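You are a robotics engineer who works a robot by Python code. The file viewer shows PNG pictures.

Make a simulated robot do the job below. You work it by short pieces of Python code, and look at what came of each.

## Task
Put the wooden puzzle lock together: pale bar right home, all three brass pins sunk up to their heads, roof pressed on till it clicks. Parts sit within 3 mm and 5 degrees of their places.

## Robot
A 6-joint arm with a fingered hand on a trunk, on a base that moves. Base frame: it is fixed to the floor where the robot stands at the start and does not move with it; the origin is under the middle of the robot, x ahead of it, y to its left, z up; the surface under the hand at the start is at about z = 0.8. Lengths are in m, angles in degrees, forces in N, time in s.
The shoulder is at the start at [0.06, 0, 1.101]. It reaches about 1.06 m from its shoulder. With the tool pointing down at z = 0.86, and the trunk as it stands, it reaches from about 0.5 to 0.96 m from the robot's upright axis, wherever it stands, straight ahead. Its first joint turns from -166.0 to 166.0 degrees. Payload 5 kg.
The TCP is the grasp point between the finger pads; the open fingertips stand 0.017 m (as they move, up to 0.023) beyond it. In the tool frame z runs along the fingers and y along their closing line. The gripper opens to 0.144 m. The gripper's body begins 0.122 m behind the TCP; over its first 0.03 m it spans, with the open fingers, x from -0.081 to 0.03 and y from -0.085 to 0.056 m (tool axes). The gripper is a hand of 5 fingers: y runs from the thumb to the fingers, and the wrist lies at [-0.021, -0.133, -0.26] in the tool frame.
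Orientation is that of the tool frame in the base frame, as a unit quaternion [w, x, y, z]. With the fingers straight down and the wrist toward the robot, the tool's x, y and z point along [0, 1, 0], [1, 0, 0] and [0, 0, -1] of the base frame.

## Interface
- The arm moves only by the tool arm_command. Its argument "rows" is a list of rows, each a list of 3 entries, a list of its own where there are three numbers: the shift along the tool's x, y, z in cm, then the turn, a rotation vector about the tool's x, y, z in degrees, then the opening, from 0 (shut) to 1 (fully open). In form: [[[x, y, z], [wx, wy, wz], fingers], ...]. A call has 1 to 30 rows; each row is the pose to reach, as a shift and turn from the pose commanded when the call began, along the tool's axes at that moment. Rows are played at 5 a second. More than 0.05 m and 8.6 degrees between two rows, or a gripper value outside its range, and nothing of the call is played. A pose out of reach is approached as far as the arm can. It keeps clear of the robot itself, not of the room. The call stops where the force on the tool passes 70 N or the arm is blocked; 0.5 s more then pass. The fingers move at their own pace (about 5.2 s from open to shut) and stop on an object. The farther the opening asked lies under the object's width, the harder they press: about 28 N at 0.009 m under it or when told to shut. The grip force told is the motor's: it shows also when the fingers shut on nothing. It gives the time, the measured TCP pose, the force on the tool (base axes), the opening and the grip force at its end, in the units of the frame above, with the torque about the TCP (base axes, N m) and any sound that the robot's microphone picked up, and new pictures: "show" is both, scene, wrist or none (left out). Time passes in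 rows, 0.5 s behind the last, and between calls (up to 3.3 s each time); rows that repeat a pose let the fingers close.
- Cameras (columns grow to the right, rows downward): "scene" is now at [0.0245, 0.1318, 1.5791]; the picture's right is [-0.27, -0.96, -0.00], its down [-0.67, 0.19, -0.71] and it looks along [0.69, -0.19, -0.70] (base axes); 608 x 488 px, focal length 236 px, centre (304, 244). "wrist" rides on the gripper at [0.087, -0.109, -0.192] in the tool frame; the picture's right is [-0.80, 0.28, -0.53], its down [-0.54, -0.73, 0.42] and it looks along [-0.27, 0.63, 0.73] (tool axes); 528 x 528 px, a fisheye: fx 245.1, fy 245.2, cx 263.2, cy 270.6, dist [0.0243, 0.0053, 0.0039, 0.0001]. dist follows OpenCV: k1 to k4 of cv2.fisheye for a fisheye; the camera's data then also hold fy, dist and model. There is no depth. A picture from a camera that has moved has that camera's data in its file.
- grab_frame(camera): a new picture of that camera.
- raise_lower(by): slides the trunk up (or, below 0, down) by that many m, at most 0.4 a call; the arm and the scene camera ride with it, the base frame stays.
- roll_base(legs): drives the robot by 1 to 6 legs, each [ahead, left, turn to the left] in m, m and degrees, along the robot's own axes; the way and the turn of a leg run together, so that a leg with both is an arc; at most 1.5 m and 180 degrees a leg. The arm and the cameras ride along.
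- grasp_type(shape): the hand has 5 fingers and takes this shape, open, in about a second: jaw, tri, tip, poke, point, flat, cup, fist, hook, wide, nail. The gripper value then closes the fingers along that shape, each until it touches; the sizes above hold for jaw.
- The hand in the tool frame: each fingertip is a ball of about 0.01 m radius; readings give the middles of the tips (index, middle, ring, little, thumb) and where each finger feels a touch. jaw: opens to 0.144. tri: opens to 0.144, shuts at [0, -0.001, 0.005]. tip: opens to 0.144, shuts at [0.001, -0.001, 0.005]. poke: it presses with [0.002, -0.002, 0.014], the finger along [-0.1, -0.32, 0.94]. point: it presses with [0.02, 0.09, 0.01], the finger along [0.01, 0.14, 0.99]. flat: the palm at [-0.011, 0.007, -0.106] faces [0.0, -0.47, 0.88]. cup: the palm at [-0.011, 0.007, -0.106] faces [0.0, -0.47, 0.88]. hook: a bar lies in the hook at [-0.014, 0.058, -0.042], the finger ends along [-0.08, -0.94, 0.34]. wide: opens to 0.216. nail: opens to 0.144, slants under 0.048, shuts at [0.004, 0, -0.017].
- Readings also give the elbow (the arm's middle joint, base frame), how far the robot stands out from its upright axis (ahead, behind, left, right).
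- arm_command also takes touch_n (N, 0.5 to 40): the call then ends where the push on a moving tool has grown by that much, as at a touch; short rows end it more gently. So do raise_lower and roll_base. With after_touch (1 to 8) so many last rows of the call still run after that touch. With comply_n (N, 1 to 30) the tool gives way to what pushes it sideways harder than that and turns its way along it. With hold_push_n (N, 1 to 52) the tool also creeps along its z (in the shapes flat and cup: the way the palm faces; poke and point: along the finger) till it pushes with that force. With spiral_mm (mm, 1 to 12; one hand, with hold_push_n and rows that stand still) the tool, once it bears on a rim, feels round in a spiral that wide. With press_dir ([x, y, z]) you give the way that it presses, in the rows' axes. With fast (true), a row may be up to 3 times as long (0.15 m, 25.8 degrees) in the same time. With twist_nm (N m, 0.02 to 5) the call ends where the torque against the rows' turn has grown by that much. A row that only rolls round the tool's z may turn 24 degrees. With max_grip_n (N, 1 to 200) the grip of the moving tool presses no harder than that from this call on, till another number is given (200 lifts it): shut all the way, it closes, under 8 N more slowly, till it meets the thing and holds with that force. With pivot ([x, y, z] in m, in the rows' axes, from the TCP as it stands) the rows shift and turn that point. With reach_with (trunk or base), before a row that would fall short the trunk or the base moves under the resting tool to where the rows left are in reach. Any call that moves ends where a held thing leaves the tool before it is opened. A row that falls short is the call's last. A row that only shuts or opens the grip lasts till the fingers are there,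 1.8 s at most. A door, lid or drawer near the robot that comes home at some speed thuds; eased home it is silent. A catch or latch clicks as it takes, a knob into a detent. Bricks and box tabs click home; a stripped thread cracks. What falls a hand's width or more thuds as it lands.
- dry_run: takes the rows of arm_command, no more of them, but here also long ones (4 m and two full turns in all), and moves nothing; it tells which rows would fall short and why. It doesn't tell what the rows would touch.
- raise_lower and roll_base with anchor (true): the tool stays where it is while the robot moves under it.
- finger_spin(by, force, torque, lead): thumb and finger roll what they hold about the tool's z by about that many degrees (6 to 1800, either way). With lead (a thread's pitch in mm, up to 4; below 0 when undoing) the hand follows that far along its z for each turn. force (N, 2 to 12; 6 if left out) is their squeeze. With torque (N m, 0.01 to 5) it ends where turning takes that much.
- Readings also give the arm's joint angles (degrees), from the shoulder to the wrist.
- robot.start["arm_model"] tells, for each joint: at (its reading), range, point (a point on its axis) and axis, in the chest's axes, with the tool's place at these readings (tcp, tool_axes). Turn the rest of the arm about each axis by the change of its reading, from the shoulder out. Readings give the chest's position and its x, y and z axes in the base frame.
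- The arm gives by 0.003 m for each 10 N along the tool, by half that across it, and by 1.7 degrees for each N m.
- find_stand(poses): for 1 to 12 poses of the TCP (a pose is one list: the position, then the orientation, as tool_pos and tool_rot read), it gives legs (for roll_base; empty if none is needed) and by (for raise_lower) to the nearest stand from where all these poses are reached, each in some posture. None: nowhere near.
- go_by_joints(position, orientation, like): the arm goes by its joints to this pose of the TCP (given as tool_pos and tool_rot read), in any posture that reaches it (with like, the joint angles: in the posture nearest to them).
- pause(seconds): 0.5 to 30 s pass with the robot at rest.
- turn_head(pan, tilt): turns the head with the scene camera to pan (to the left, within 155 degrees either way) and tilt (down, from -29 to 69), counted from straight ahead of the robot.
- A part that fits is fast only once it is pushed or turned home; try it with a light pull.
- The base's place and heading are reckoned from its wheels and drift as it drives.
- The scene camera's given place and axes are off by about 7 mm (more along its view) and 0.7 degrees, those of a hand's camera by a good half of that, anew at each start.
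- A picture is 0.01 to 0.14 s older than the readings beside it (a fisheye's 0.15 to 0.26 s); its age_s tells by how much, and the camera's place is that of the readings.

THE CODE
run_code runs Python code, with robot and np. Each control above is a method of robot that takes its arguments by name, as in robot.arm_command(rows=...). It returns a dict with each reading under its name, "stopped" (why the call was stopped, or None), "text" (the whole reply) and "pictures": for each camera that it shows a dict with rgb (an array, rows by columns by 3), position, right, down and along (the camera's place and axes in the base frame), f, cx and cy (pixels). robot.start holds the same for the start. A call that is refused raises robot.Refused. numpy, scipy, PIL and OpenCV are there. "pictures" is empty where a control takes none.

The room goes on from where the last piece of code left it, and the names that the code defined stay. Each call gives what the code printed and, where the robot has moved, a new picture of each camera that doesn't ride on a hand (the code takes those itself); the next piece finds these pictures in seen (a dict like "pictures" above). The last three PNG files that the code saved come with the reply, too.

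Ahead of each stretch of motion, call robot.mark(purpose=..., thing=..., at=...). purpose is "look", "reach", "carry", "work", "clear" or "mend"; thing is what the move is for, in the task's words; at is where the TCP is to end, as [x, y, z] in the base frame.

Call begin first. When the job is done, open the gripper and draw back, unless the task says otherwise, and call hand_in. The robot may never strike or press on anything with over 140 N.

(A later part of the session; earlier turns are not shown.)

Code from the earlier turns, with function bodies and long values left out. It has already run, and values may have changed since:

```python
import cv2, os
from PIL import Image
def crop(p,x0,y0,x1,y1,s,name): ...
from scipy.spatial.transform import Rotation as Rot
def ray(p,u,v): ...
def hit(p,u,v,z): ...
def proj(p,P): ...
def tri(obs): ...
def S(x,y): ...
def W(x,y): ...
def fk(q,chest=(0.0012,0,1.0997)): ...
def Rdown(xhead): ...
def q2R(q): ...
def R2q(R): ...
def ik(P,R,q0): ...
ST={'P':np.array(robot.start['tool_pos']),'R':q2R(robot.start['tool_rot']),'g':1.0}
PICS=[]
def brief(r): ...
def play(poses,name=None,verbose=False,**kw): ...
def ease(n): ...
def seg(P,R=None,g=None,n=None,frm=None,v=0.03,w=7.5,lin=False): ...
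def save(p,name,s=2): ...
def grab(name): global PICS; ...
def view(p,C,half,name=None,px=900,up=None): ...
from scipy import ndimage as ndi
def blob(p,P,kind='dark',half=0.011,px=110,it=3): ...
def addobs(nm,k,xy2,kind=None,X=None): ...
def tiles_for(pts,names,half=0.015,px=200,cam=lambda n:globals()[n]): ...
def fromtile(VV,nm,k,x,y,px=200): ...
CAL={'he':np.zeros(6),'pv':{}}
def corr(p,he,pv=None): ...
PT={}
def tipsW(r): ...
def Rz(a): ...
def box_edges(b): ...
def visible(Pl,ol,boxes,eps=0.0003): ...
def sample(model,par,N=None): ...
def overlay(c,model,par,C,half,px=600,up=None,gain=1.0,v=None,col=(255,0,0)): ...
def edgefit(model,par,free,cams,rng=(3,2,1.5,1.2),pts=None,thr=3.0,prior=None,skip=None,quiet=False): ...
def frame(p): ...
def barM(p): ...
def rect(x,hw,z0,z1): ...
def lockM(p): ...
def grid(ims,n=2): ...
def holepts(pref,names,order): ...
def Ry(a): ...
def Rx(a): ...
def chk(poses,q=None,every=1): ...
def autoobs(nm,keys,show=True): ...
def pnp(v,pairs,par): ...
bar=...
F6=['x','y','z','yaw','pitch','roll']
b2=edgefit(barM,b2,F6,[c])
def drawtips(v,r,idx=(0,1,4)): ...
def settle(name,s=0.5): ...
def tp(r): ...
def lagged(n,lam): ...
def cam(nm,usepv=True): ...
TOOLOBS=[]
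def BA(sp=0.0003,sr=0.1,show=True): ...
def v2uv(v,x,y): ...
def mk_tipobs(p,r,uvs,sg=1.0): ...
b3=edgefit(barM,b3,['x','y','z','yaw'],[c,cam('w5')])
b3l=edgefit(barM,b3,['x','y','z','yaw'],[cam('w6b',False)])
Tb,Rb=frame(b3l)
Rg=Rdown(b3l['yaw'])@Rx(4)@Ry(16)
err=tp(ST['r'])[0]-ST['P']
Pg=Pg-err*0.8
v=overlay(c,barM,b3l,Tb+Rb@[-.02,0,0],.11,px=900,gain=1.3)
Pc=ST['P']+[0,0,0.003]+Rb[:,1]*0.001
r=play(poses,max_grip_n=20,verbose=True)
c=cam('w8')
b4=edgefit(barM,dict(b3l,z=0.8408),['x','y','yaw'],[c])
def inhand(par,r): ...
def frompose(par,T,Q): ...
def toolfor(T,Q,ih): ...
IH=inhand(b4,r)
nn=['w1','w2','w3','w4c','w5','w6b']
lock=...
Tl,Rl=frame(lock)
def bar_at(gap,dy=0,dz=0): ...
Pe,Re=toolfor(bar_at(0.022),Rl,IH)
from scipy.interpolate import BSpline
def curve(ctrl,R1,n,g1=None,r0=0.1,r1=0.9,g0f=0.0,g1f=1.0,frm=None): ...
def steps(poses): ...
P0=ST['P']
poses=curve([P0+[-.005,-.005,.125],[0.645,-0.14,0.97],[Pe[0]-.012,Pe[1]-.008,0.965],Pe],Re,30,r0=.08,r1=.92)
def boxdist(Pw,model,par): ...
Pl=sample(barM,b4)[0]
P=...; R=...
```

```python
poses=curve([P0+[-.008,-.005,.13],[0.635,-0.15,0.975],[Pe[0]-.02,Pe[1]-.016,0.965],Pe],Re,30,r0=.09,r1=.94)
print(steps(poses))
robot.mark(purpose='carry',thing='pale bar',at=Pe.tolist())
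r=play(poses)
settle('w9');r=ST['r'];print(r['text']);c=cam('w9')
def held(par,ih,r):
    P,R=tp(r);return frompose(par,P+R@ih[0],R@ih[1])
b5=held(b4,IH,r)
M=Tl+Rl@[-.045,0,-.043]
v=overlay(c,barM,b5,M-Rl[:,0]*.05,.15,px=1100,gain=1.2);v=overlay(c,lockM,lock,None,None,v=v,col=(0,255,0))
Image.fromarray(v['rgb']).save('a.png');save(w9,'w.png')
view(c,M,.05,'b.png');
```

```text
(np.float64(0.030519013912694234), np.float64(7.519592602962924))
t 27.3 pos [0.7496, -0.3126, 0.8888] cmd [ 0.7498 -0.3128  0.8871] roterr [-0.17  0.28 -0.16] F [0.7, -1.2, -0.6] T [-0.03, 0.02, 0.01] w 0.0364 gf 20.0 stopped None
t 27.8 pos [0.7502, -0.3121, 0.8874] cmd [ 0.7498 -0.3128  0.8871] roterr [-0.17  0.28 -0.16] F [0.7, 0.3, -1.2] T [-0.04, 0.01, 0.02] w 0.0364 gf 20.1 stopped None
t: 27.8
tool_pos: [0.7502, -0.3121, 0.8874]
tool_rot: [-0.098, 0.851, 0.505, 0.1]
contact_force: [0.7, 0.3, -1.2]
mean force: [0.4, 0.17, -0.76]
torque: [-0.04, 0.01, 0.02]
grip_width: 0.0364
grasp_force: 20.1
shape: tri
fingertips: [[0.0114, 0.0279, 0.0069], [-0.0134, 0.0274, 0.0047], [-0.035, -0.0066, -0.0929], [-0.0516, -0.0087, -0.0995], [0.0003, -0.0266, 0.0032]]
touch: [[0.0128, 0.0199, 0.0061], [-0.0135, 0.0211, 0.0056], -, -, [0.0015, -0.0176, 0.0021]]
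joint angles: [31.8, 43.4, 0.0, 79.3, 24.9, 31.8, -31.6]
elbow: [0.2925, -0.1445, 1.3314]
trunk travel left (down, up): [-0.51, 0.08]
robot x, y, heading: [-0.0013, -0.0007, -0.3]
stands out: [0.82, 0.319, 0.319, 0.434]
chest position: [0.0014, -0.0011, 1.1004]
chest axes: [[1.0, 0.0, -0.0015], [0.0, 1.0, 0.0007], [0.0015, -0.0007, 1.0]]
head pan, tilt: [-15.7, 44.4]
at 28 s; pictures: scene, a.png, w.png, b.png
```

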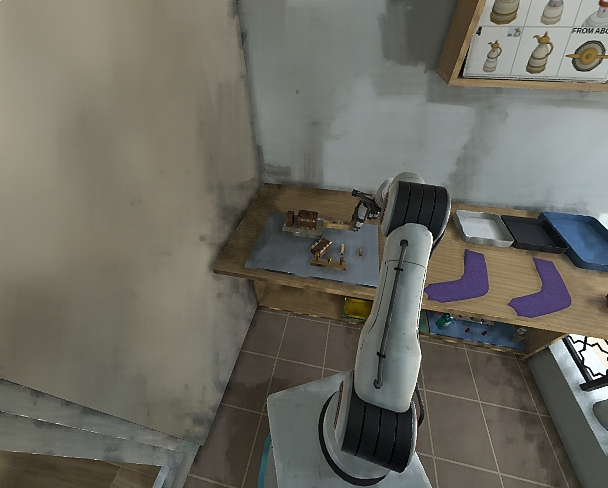

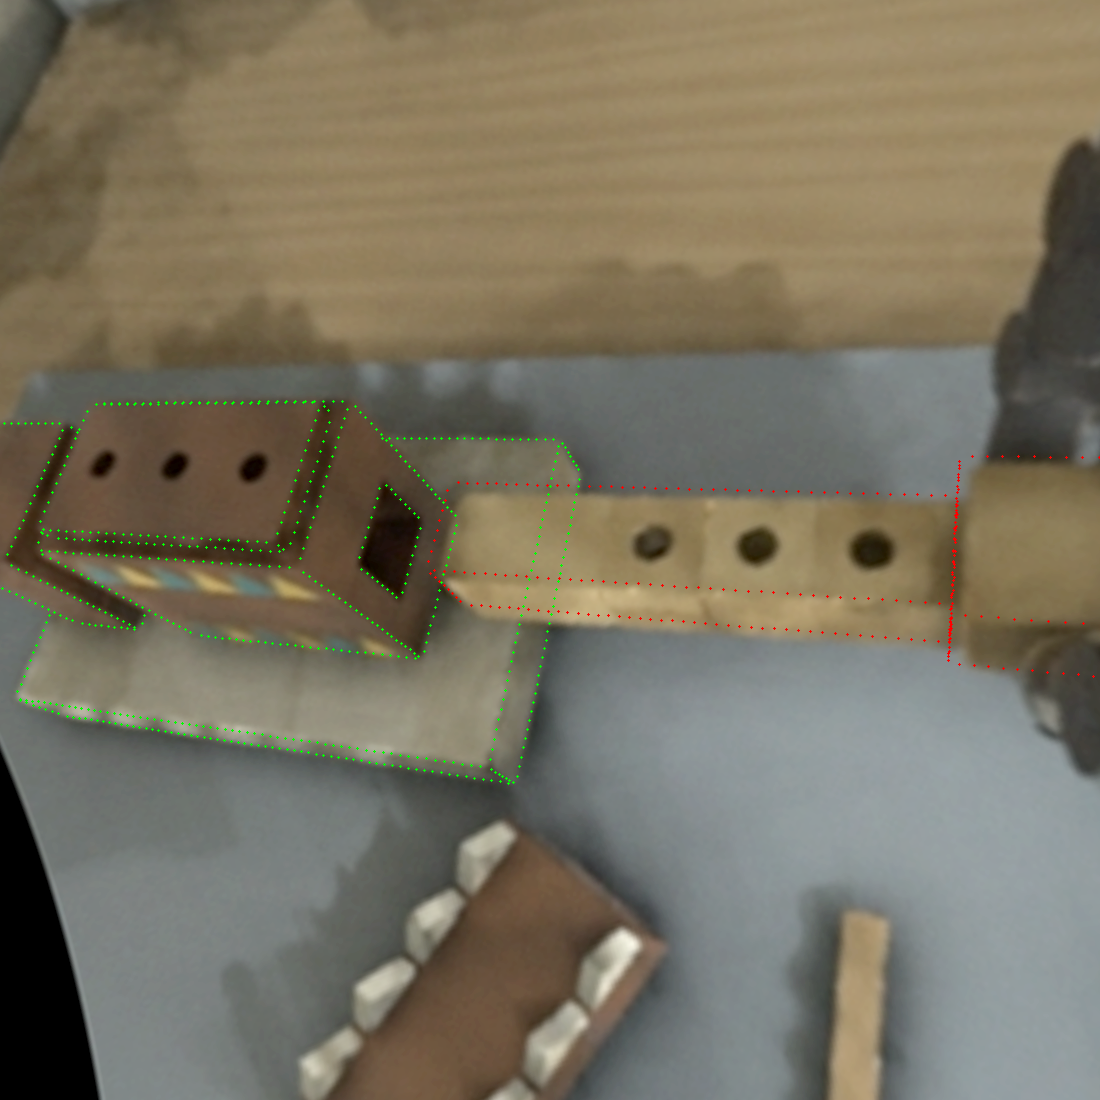

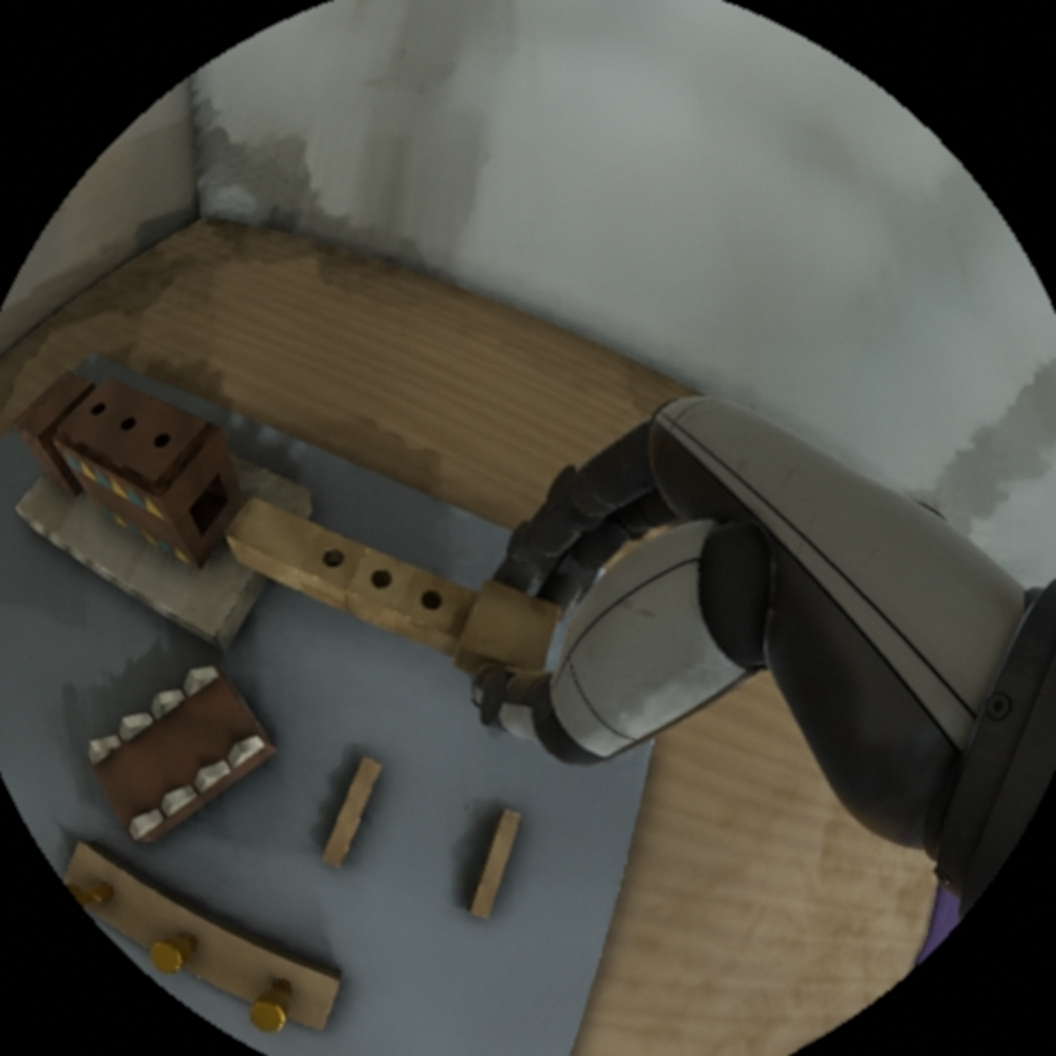

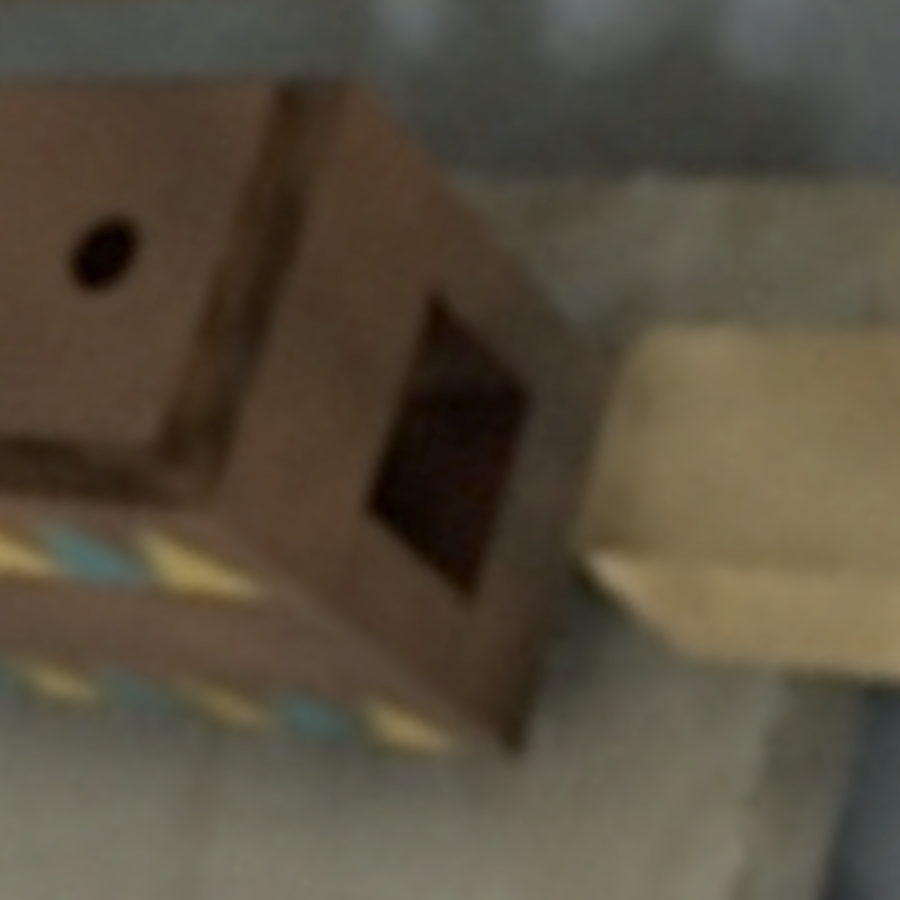

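```python
autoobs('w9',['h1','h2','h3','y3'])
def barholes(c,par):
    T,R=frame(par);return [(c,[.026*s,0,0],blob(c,T+R@[.026*s,0,0])[0]) for s in (-1,0,1)]
def tipskip(r,rad=0.016):
    TW=tipsW(r)
    def sk(c,uv,Pl,I):
        m=np.zeros(len(uv),bool)
        for T in TW[[4]]:
            m|=np.linalg.norm(uv-proj(c,T),axis=1)<c['f']*rad/np.linalg.norm(T-c['position'])
        return m
    return sk
hp=[(c,[.026*s,0,0],v2uv(v,*xy)) for s,xy in zip((-1,0,1),[(872,550),(757,546),(652,542)])]
b6=edgefit(barM,b5,['x','y','yaw'],[c],pts=hp*5,rng=(3,),skip=tipskip(r))
b6=edgefit(barM,b6,F6,[c],pts=hp,rng=(2.5,2,1.5,1.2,1.2),skip=tipskip(r))
l9=edgefit(lockM,lock,['x','y','z','yaw'],[c],pts=holepts('h',['w9'],(1,0,-1)),rng=(1.5,1.2))
l9b=edgefit(lockM,l9,['tw','t0','t1','bl','bh'],[c],rng=(1.2,1.2))
def rel(b,l):
    T,R=frame(b);Tl_,Rl_=frame(l);o=np.array([-l['l'],0,-(l['t0']+l['t1'])/2])
    print('tip',((T+R@[b['tip'],0,-b['h']/2]-Tl_)@Rl_-o)*1000,'head',((T+R@[-.065,0,-b['h']/2]-Tl_)@Rl_-o)*1000,'ypr',Rot.from_matrix(Rl_.T@R).as_euler('ZYX',degrees=True))
rel(b5,l9);rel(b6,l9)
T,R=frame(b6);P,Rt=tp(r)
print([(P+Rt@np.array(t)-T)@R for t in r['touch'] if t is not None])
T,R=frame(b4);P,Rt=tp(RD_:=[x[2] for x in PICS if x[0]=='w8'][0])
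print([(P+Rt@np.array(t)-T)@R for t in RD_['touch'] if t is not None])
v=overlay(c,barM,b6,M-Rl[:,0]*.09,.125,px=1300,gain=1.2);v=overlay(c,lockM,l9,None,None,v=v,col=(0,255,0))
Image.fromarray(v['rgb'][350:950]).save('a.png')
```

```text
n 258 med 0.25 {'x': (0.7818, 0.0), 'y': (-0.2514, 0.0), 'yaw': (63.8386, 0.0607)}
n 241 med 0.2 {'x': (0.7828, 0.0001), 'y': (-0.2514, 0.0001), 'z': (0.8853, 0.0003), 'yaw': (63.4676, 0.1117), 'pitch': (1.1847, 0.1915), 'roll': (2.3966, 0.3273)}
n 596 med 0.18 {'x': (0.8517, 0.0001), 'y': (-0.1156, 0.0001), 'z': (0.9185, 0.0001), 'yaw': (63.3436, 0.0387)}
n 596 med 0.17 {'tw': (0.0131, 0.0001), 't0': (0.0562, 0.0003), 't1': (0.0306, 0.0002), 'bl': (0.0407, 0.0001), 'bh': (0.0056, 0.0001)}
tip [-20.8278  -0.4154  -0.9108] head [-170.3502    0.0842   -0.1922] ypr [-0.1915  0.2754  0.1718]
tip [-23.0597   1.3461  -4.2237] head [-172.5523    1.0223   -1.1321] ypr [0.1241 1.1847 2.3966]
[array([-0.0554, -0.0181, -0.002 ]), array([-0.0807, -0.0185, -0.0092]), array([-0.0664,  0.0197, -0.0005])]
[array([-0.0578, -0.0182, -0.0039]), array([-0.083 , -0.0181, -0.0103]), array([-0.0687,  0.0206, -0.0017])]
at 28 s; pictures: a.png
```

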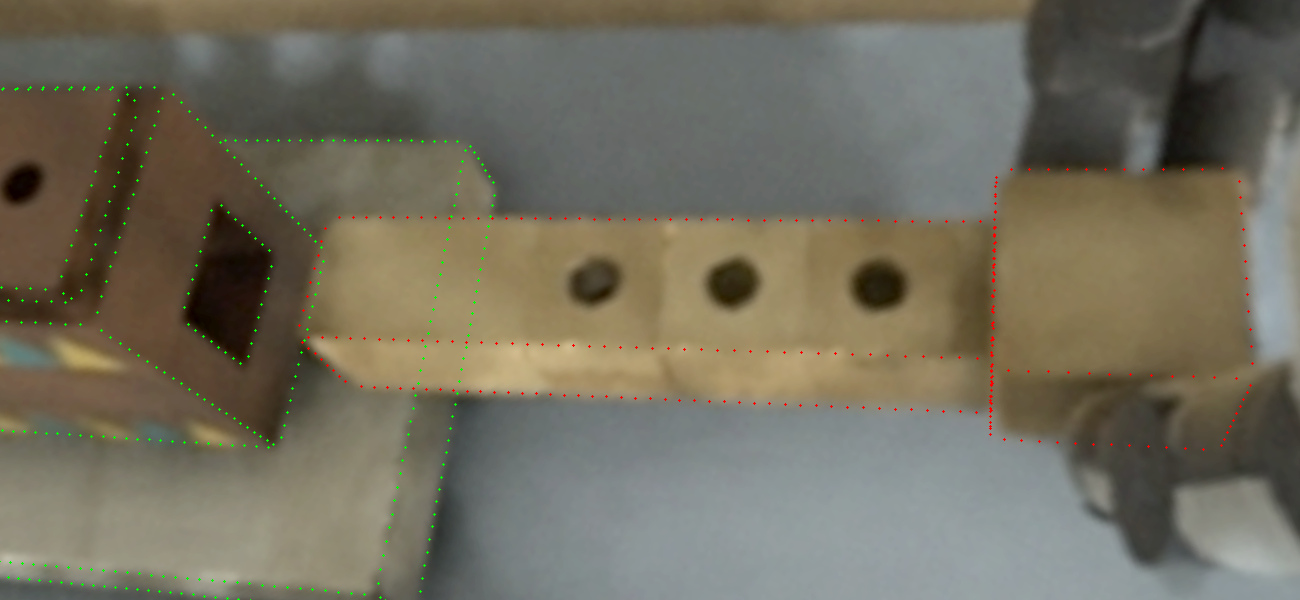

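```python
def target_bar(l,gap,dy=0,dz=0):
    T,R=frame(l);return T+R@np.array([-l['l']-gap-bar['tip'],dy,-(l['t0']+l['t1'])/2+bar['h']/2+dz]),R
def cmd_for(cur,tgt):
    """commanded tool pose that takes the held thing from pose cur to pose tgt"""
    Q=tgt[1]@cur[1].T;return tgt[0]+Q@(ST['P']-cur[0]),Q@ST['R']
b6u=dict(b6,roll=b6['roll']-0.5)
Pn,Rn=cmd_for(frame(b6u),target_bar(l9,0.004))
robot.mark(purpose='carry',thing='pale bar',at=Pn.tolist())
IH=inhand(b6,ST['r'])
r=play(seg(Pn,Rn,n=5))
settle('w10');r=ST['r'];c=cam('w10')
def measure_bar(nm,IH,l0,free=F6):
    c=cam(nm);r=ST['r'];autoobs(nm,['h1','h2','h3'])
    b=held(b4,IH,r)
    l=edgefit(lockM,l0,['x','y','z','yaw'],[c],pts=holepts('h',[nm],(1,0,-1)),rng=(2,1.5,1.2))
    rel(b,l)
    b=edgefit(barM,b,free,[c],pts=barholes(c,b),rng=(2,1.5,1.2,1.2),skip=tipskip(r));rel(b,l)
    v=overlay(c,barM,b,M-Rl[:,0]*.07,.125,px=1300,gain=1.2);v=overlay(c,lockM,l,None,None,v=v,col=(0,255,0))
    Image.fromarray(v['rgb'][350:950]).save('a.png');view(c,M,.04,'b.png');return b,l
b7,l10=measure_bar('w10',IH,l9)
```

```text
t 29.2 pos [0.7581, -0.296, 0.8875] cmd [ 0.7587 -0.2963  0.888 ] roterr [-0.17  0.34 -0.03] F [-0.2, 0.0, -0.7] T [-0.08, 0.02, -0.05] w 0.0364 gf 20.4 stopped None
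t 29.7 pos [0.7581, -0.296, 0.8876] cmd [ 0.7587 -0.2963  0.888 ] roterr [-0.17  0.34 -0.03] F [-0.6, -0.3, -1.7] T [-0.02, 0.01, 0.02] w 0.0364 gf 20.6 stopped None
n 586 med 0.19 {'x': (0.8516, 0.0001), 'y': (-0.1156, 0.0001), 'z': (0.9191, 0.0001), 'yaw': (63.2531, 0.0385)}
tip [-4.8459  0.947  -1.4967] head [-154.3697    0.3649   -1.4068] ypr [0.223  0.0344 0.5476]
n 256 med 0.21 {'x': (0.7919, 0.0001), 'y': (-0.2349, 0.0001), 'z': (0.8868, 0.0003), 'yaw': (63.591, 0.1243), 'pitch': (-0.18, 0.2079), 'roll': (0.6568, 0.2926)}
tip [-3.9078  0.2195 -1.3443] head [-153.4294   -0.6623   -1.814 ] ypr [ 0.3379 -0.18    0.6568]
at 30 s; pictures: scene, a.png, b.png
```

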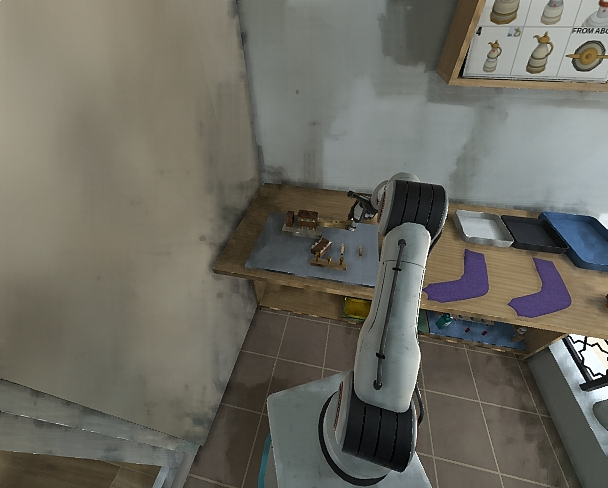

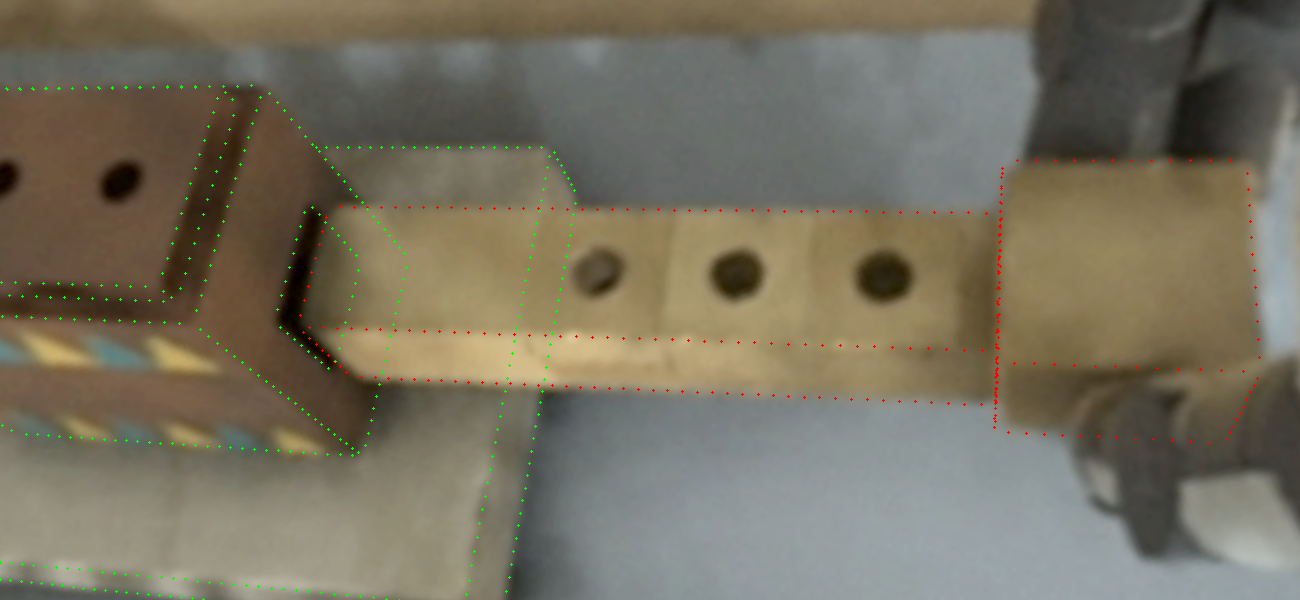

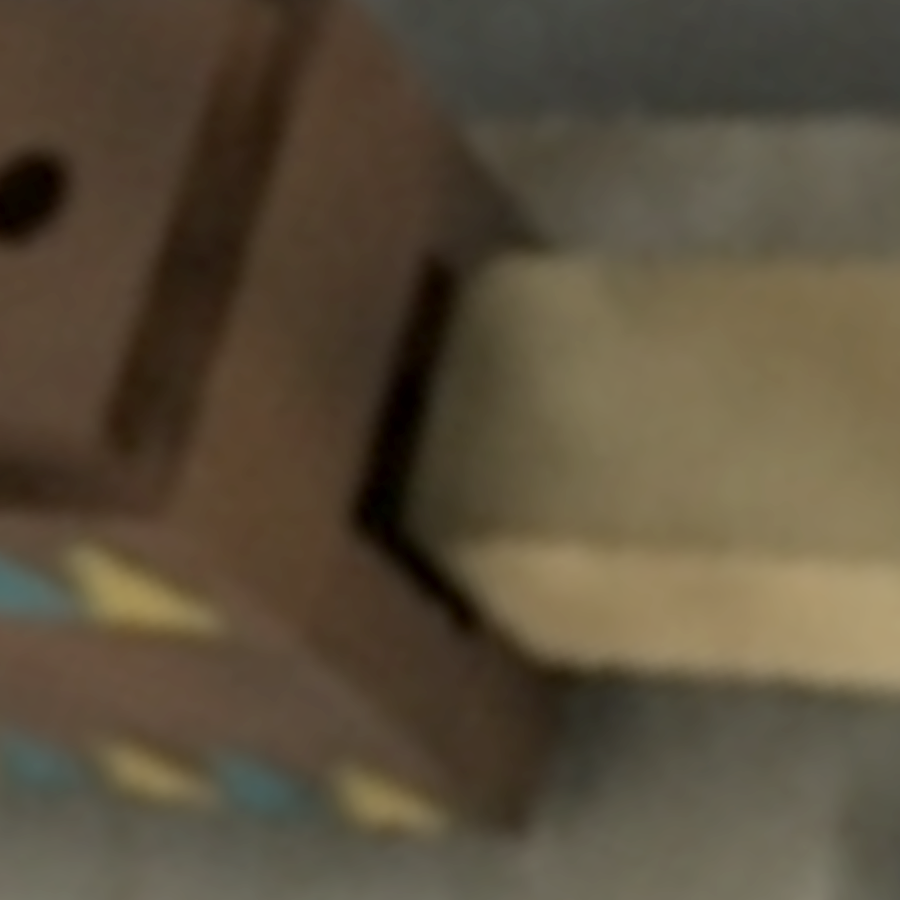

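```python
IH=inhand(b7,ST['r']);cur=frame(b7)
poses=[(*cmd_for(cur,target_bar(l10,g,0,0.0001)),ST['g']) for g in [0.003,0.0015,0,-0.002,-0.004,-0.007,-0.011,-0.015,-0.02,-0.025,-0.03,-0.035,-0.04]]
robot.mark(purpose='work',thing='pale bar',at=cmd_for(cur,target_bar(l10,-0.13))[0].tolist())
r=play(poses,touch_n=5,verbose=True)
grab('w11');c=cam('w11');b=held(b4,IH,r);rel(b,l10)
v=overlay(c,barM,b,M-Rl[:,0]*.04,.125,px=1300,gain=1.2);v=overlay(c,lockM,l10,None,None,v=v,col=(0,255,0))
Image.fromarray(v['rgb'][350:950]).save('a.png')
```

```text
t 31.5 pos [0.7602, -0.2894, 0.8898] cmd [ 0.7602 -0.2894  0.8898] roterr [0. 0. 0.] F [0.2, -0.1, -1.4] T [-0.05, 0.01, -0.02] w 0.0361 gf 19.5 stopped stopped in row 6: the force on the tool changed by as much as was asked; the commanded pose now lies on the row's line, as far along as the tool got
t: 31.5
tool_pos: [0.7602, -0.2894, 0.8898]
tool_rot: [-0.085, 0.85, 0.505, 0.121]
contact_force: [0.2, -0.1, -1.4]
torque: [-0.05, 0.01, -0.02]
grip_width: 0.0361
grasp_force: 19.5
shape: tri
fingertips: [[0.0114, 0.0279, 0.0069], [-0.0114, 0.0277, 0.0046], [-0.0356, -0.0055, -0.0936], [-0.0516, -0.0087, -0.0995], [0.0003, -0.0266, 0.0032]]
touch: [[0.0118, 0.02, 0.0056], [-0.0118, 0.0211, 0.0054], -, -, [0.0013, -0.0183, 0.0029]]
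joint angles: [30.0, 41.8, 0.0, 82.9, 32.0, 27.0, -34.2]
elbow: [0.2899, -0.1311, 1.3365]
joints allow a turn about the tool's z of: [0.0, -80.0]
trunk travel left (down, up): [-0.51, 0.08]
robot x, y, heading: [-0.0013, -0.0006, -0.3]
stands out: [0.829, 0.319, 0.319, 0.412]
chest position: [0.0015, -0.001, 1.1004]
chest axes: [[1.0, 0.0004, -0.0015], [-0.0004, 1.0, 0.0006], [0.0015, -0.0006, 1.0]]
head pan, tilt: [-15.7, 44.4]
stopped in row 6: the force on the tool changed by as much as was asked; the commanded pose now lies on the row's line, as far along as the tool got
tip [2.9322 0.1863 1.0987] head [-146.5912    0.2402    0.4291] ypr [-0.0207 -0.2566 -0.0272]
at 31 s; pictures: scene, a.png
```

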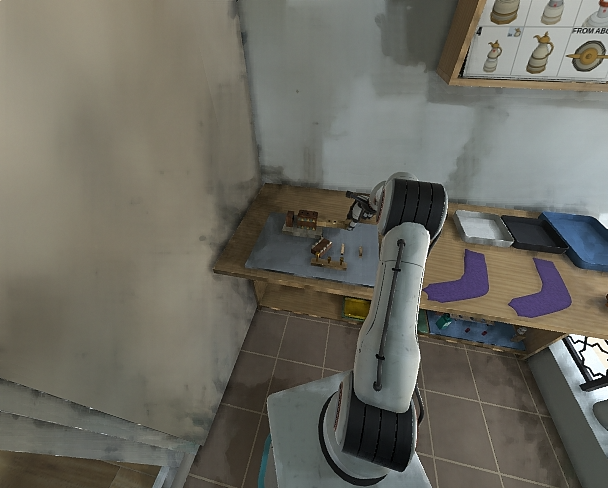

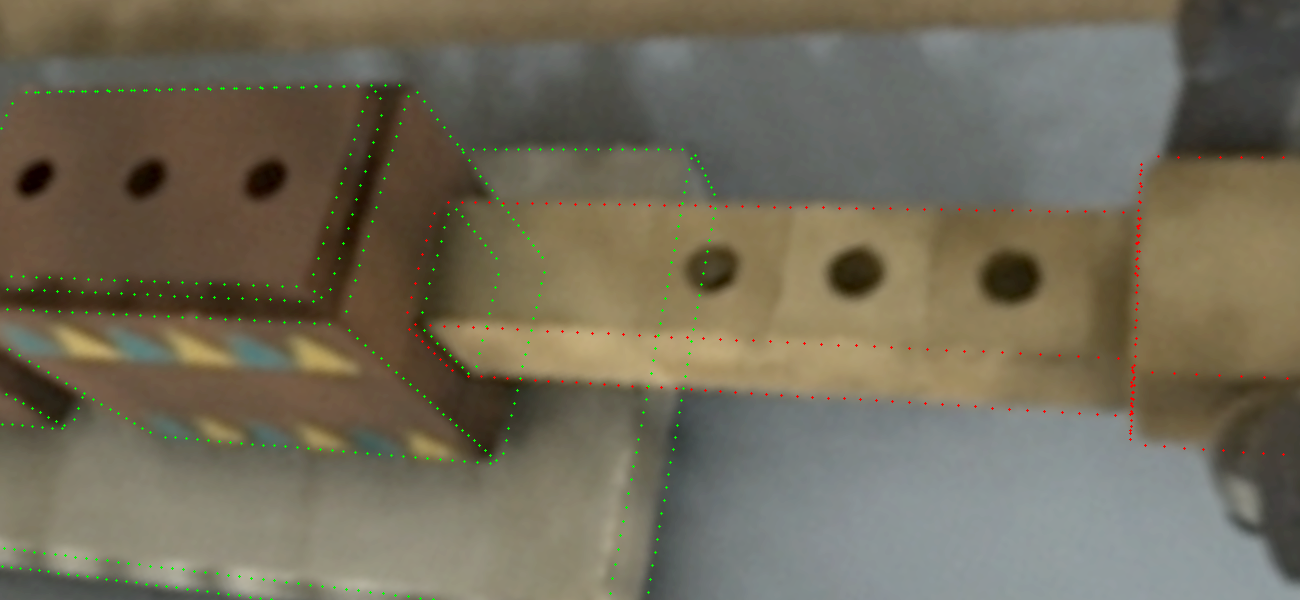

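```python
import re
def onstop(r,poses,start):
    m=re.search(r'row (\d+)',r['stopped'] or '')
    Pm=np.array(r['tool_pos'])
    if m and 'row\'s line' in r['stopped']:
        i=int(m.group(1));pp=[start]+poses;A,B=pp[i-1],pp[i];d=B[0]-A[0];L=np.linalg.norm(d)
        ST['P']=A[0]+d*((Pm-A[0])@d)/L**2 if L>1e-6 else A[0].copy();ST['R']=B[1]
    else: ST['P'],ST['R']=tp(r)
def play(poses,verbose=False,**kw):
    P0,R0=ST['P'],ST['R'];start=(P0,R0,ST['g'])
    rows=[[list(map(float,R0.T@(P-P0)*100)),list(map(float,np.degrees(Rot.from_matrix(R0.T@R).as_rotvec()))),float(np.clip(g,0,1))] for P,R,g in poses]
    r=robot.arm_command(rows=rows,**kw)
    ST['P'],ST['R'],ST['g']=np.array(poses[-1][0],float),poses[-1][1],poses[-1][2]
    if r['stopped']: onstop(r,poses,start)
    ST['r']=r;brief(r)
    if verbose: print(r['text'])
    elif 'sound' in r['text'] or 'heard' in r['text']: print([l for l in r['text'].split('\n') if 'sound' in l or 'heard' in l])
    return r
onstop(r,poses,poses[0])
settle('w12');r=ST['r'];print(r['mean force']);c=cam('w12')
b8,l12=measure_bar('w12',IH,l10)
print((frame(l12)[0]-frame(l10)[0])@Rl*1000)
```

```text
t 32.0 pos [0.7606, -0.29, 0.8912] cmd [ 0.761  -0.2898  0.8899] roterr [ 0.05  0.22 -0.21] F [-0.3, 0.0, -1.2] T [0.01, 0.04, 0.02] w 0.0361 gf 20.3 stopped None
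[-0.17, 0.02, -0.67]
n 587 med 0.19 {'x': (0.8525, 0.0001), 'y': (-0.1171, 0.0001), 'z': (0.9203, 0.0001), 'yaw': (63.1945, 0.0372)}
tip [3.4936 0.5718 1.2386] head [-146.0296    0.8784    0.5873] ypr [-0.1175 -0.2496 -0.0043]
n 246 med 0.21 {'x': (0.7949, 0.0002), 'y': (-0.2315, 0.0001), 'z': (0.8897, 0.0003), 'yaw': (62.6081, 0.1395), 'pitch': (-0.074, 0.2611), 'roll': (0.4355, 0.275)}
tip [ 1.3614 -0.9329  0.1721] head [-148.1556    0.5974   -0.021 ] ypr [-0.5864 -0.074   0.4355]
[-0.9301 -1.4674  1.24  ]
at 32 s; pictures: scene, a.png, b.png
```

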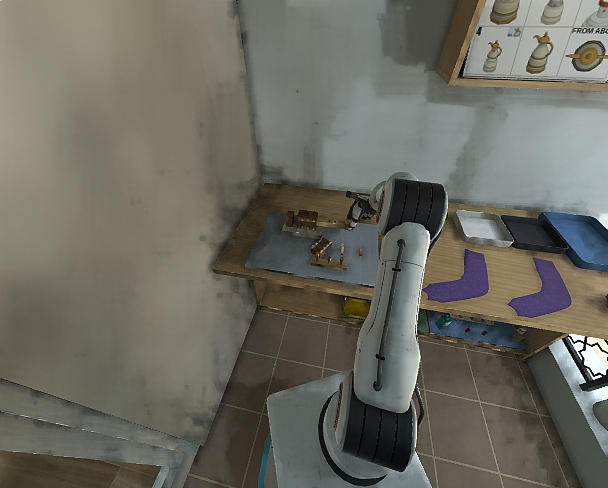

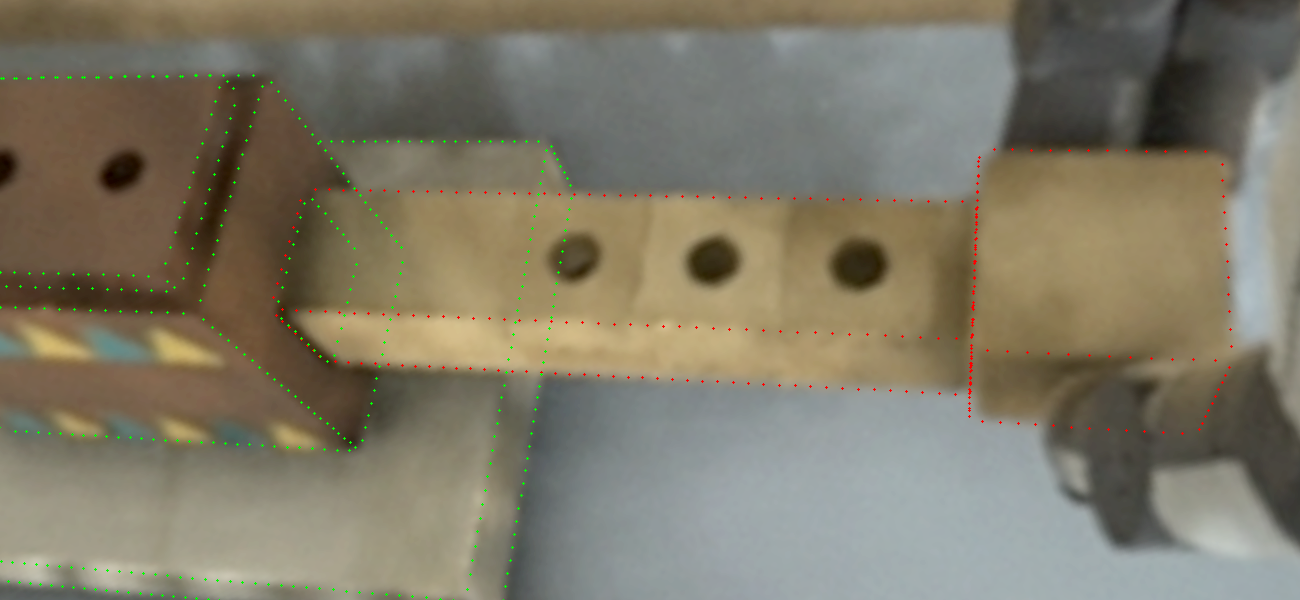

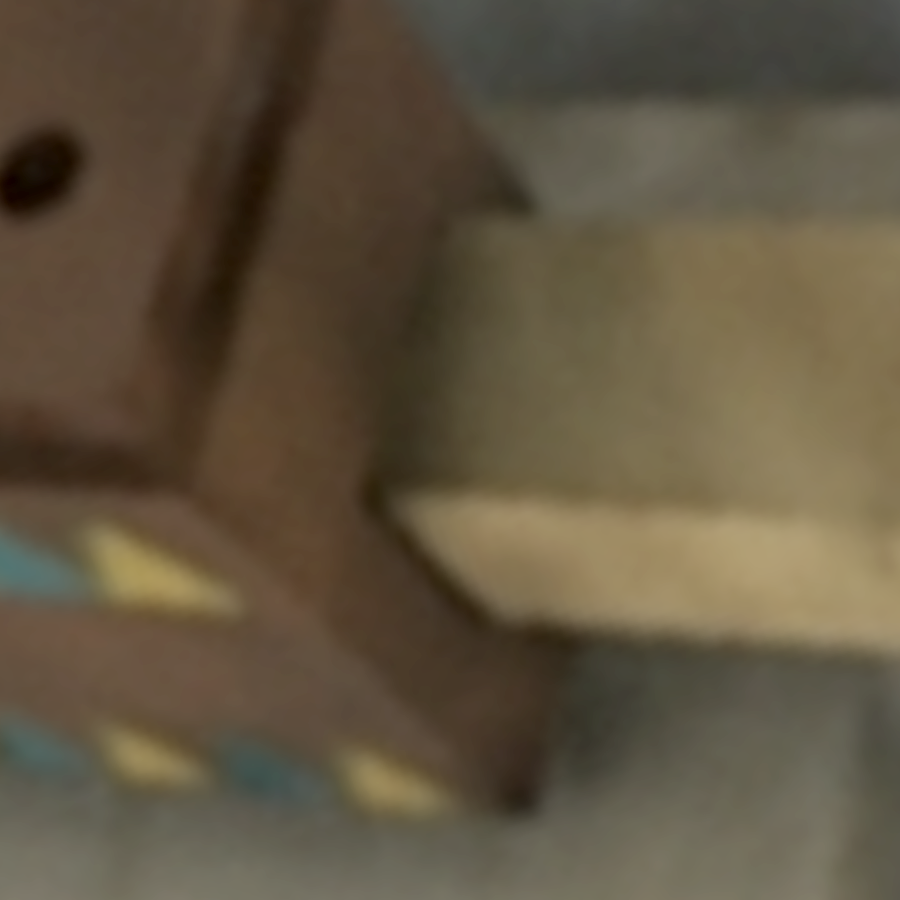

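```python
def rawview(c,C,half,px=450,up=None,gain=1.6,gam=1.0):
    v=view(c,C,half,px=px,up=up);im=cv2.remap(c['rgb'].astype(np.float32),v['uv'][...,0],v['uv'][...,1],cv2.INTER_LANCZOS4)
    v['rgb']=np.clip(255*(np.clip(im,0,255)/255)**gam*gain,0,255).astype(np.uint8);return v
ims=[]
b1=dict(bar,x=PT['b2'][0],y=PT['b2'][1],z=PT['b2'][2])
for nm,bb in [('w2',b1),('w3',b1),('w4c',b2),('w8',b4),('w9',b6),('w10',b7),('w11',b8),('w12',b8),('w6b',b3)]:
    T,R=frame(bb);v=rawview(cam(nm),T+R@[.08,0,-.01],.028,px=430,up=-Rz(bb['yaw'])[:,1],gain=1.7);cv2.putText(v['rgb'],nm,(5,20),0,.6,(255,255,0));ims.append(v['rgb'])
Image.fromarray(grid(ims,3)).save('a.png')
```

```text
at 32 s; pictures: a.png
```

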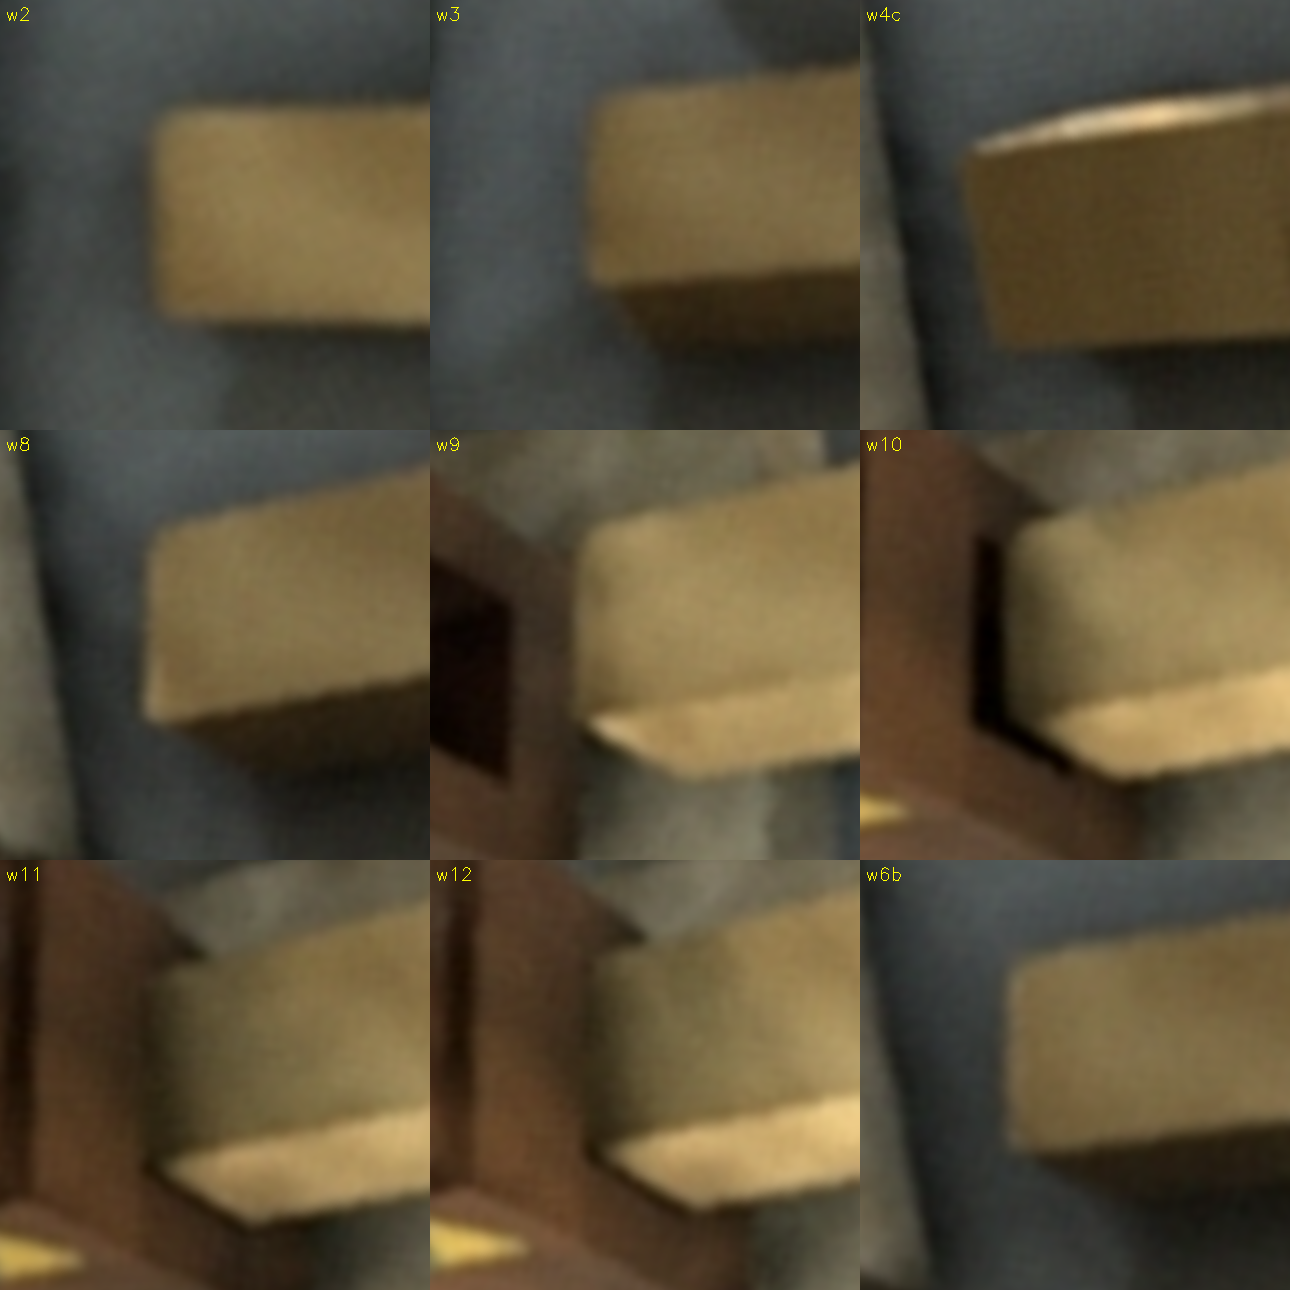

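```python
def planeview(c,O,ex,ey,half,px=400):
    g=(np.arange(px)-(px-1)/2)/(px/2)*half;X,Y=np.meshgrid(g,g);Pw=O+X[...,None]*ex+Y[...,None]*ey
    uv=proj(c,Pw.reshape(-1,3)).reshape(px,px,2).astype(np.float32)
    return cv2.remap(c['rgb'].astype(np.float32),uv[...,0],uv[...,1],cv2.INTER_LANCZOS4),g
ims=[];ims2=[]
for nm,l in [('w9',l9),('w10',l10),('w12',l12)]:
    T,R=frame(l);O=T+R@[-l['l'],0,-(l['t0']+l['t1'])/2]
    im,g=planeview(cam(nm),O,-R[:,1],-R[:,2],0.03,420)
    a=np.clip(im*2.5,0,255).astype(np.uint8);ch=ndi.gaussian_filter((im[...,0]-im[...,1])/(im[...,0]+im[...,1]+10),3);b_=np.repeat(np.clip(ch*1000,0,255).astype(np.uint8)[...,None],3,2)
    for q_ in (a,b_):
        for sx in(-1,1):
            for sy in(-1,1): cv2.drawMarker(q_,(int(209.5+sx*13.3*7),int(209.5+sy*13*7)),(0,255,0),0,8)
    ims.append(a);ims2.append(b_)
    pr=im[:,160:260].mean(1);print(nm,'vertical');print(np.c_[-g*1000,pr][56:160:7].round(1).T)
    pr=im[170:260].mean(0);print(nm,'horizontal');print(np.c_[-g*1000,pr][84:170:7].round(1).T)
Image.fromarray(grid(ims+ims2,3)).save('a.png')
```

```text
w9 vertical
[[21.9 20.9 19.9 18.9 17.9 16.9 15.9 14.9 13.9 12.9 11.9 10.9  9.9  8.9
   7.9]
 [42.7 42.2 41.8 41.8 41.9 41.7 41.2 39.5 35.1 28.  20.6 15.5 13.1 12.2
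  12. ]
 [29.9 29.7 29.4 29.6 29.9 30.  29.7 28.6 25.2 18.9 12.6  8.7  6.9  6.4
   6.4]
 [18.6 18.3 18.4 18.7 19.1 19.3 19.5 19.  16.3 11.3  6.3  3.4  2.5  2.7
   3.2]]
w9 horizontal
[[17.9 16.9 15.9 14.9 13.9 12.9 11.9 10.9  9.9  8.9  7.9  6.9  5.9]
 [44.8 44.3 44.3 42.2 35.1 21.  10.6  8.7  8.4  8.6  9.7  9.7 10. ]
 [31.6 31.5 31.9 30.7 25.  13.2  4.6  4.   4.1  3.9  4.5  4.6  4.9]
 [20.8 20.8 21.5 20.6 16.5  6.6  0.2  0.7  1.1  1.5  1.9  1.9  2.3]]
w10 vertical
[[21.9 20.9 19.9 18.9 17.9 16.9 15.9 14.9 13.9 12.9 11.9 10.9  9.9  8.9
   7.9]
 [41.6 40.4 39.7 39.4 39.1 38.5 37.4 34.7 29.1 21.1 13.   7.5  4.8  4.2
   4.8]
 [29.8 28.8 28.2 28.1 28.3 28.1 27.4 25.5 20.9 14.1  7.3  2.9  1.3  1.2
   1.8]
 [18.5 18.1 18.  18.2 18.5 18.6 18.6 17.5 13.9  8.3  2.9  0.2  0.   0.3
  -0.1]]
w10 horizontal
[[17.9 16.9 15.9 14.9 13.9 12.9 11.9 10.9  9.9  8.9  7.9  6.9  5.9]
 [40.6 40.4 39.6 37.7 31.3 18.3  6.4  5.4 14.7 25.5 31.  31.6 31.1]
 [28.6 28.6 28.6 27.7 22.9 12.6  2.5  2.3 11.2 21.3 25.6 26.4 26.4]
 [18.2 18.4 18.7 18.8 15.6  6.4  0.1 -0.2  4.3 11.7 15.2 15.3 14.8]]
w12 vertical
[[21.9 20.9 19.9 18.9 17.9 16.9 15.9 14.9 13.9 12.9 11.9 10.9  9.9  8.9
   7.9]
 [42.4 40.9 40.  39.5 38.5 37.5 36.5 35.5 34.1 32.5 31.3 31.3 31.9 32.5
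  33.6]
 [30.5 29.3 28.7 28.7 28.2 27.4 26.9 26.4 25.8 25.  24.7 25.4 26.2 26.7
  27.6]
 [18.9 18.  17.6 17.5 16.9 16.4 16.1 15.7 14.9 13.7 13.  13.5 14.3 14.7
  15.6]]
w12 horizontal
[[17.9 16.9 15.9 14.9 13.9 12.9 11.9 10.9  9.9  8.9  7.9  6.9  5.9]
 [42.4 41.2 40.6 38.9 33.  30.6 44.5 67.2 80.9 83.7 80.2 73.6 66.3]
 [30.4 29.8 29.5 28.  22.7 20.8 34.4 55.8 68.2 70.6 67.8 61.8 55.5]
 [19.  18.8 19.4 18.5 12.4  8.4 18.7 36.2 45.3 45.9 43.1 38.6 34.1]]
at 32 s; pictures: a.png
```

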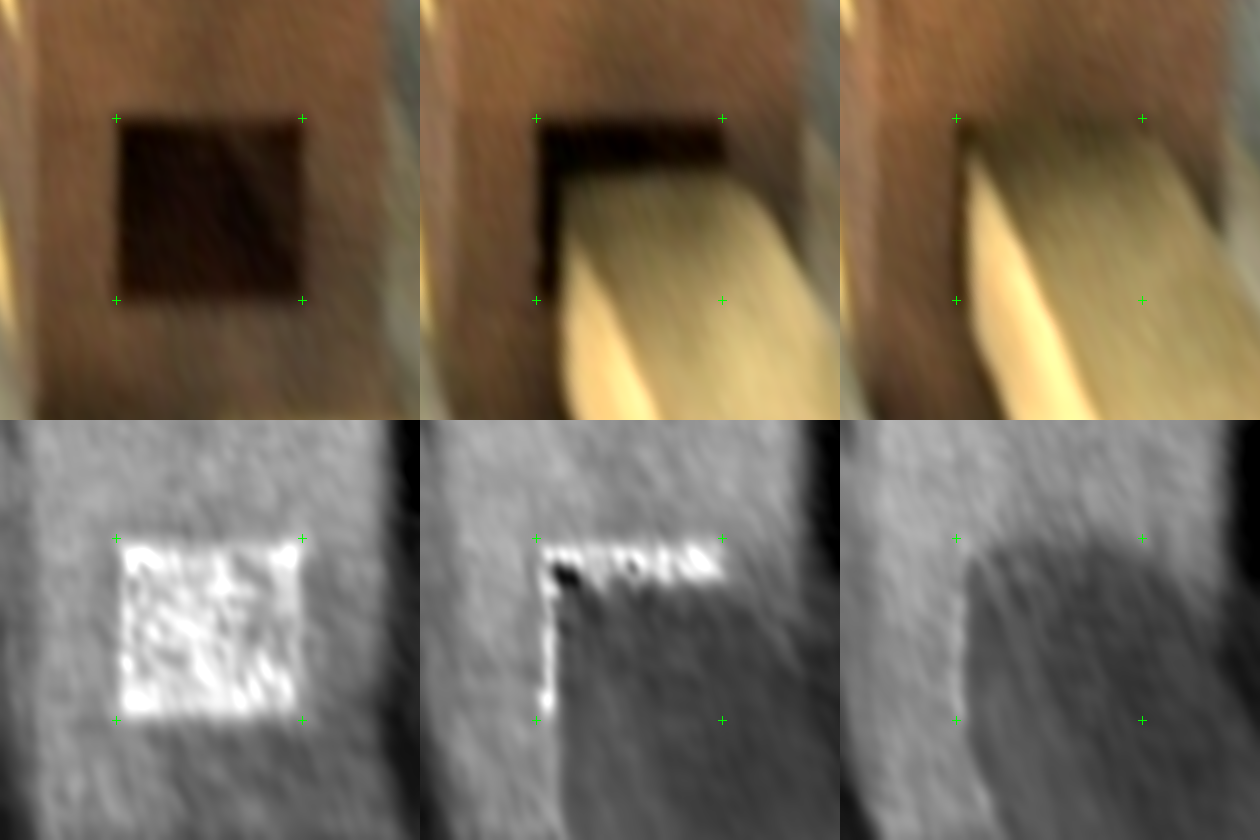

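```python
P0=ST['P'].copy();R0=ST['R'];g=ST['g']
off=Rl@np.array([0,0.0005,-0.0014])
poses=[(P0+off*a+Rl[:,0]*d,R0,g) for a,d in [(.7,-.0008),(1,-.0008),(1,0),(1,.001),(1,.0025),(1,.004),(1,.006),(1,.009),(1,.013),(1,.017),(1,.022),(1,.027),(1,.032),(1,.037)]]
r=play(poses,touch_n=5)
IH=inhand(b8,[x[2] for x in PICS if x[0]=='w12'][0])
grab('w13');c=cam('w13');b=held(b4,IH,r);rel(b,l10)
v=overlay(c,barM,b,M-Rl[:,0]*.04,.125,px=1300,gain=1.2);v=overlay(c,lockM,l10,None,None,v=v,col=(0,255,0))
Image.fromarray(v['rgb'][350:950]).save('a.png')
```

```text
t 35.6 pos [0.7788, -0.2572, 0.8885] cmd [ 0.7772 -0.2565  0.8885] roterr [ 0.05  0.22 -0.21] F [-0.1, 0.4, -1.3] T [-0.03, 0.02, 0.01] w 0.0362 gf 19.5 stopped None
tip [37.9133 -3.8477 -1.2879] head [-111.6021   -2.1644   -1.481 ] ypr [-0.645  -0.074   0.4355]
at 36 s; pictures: scene, a.png
```

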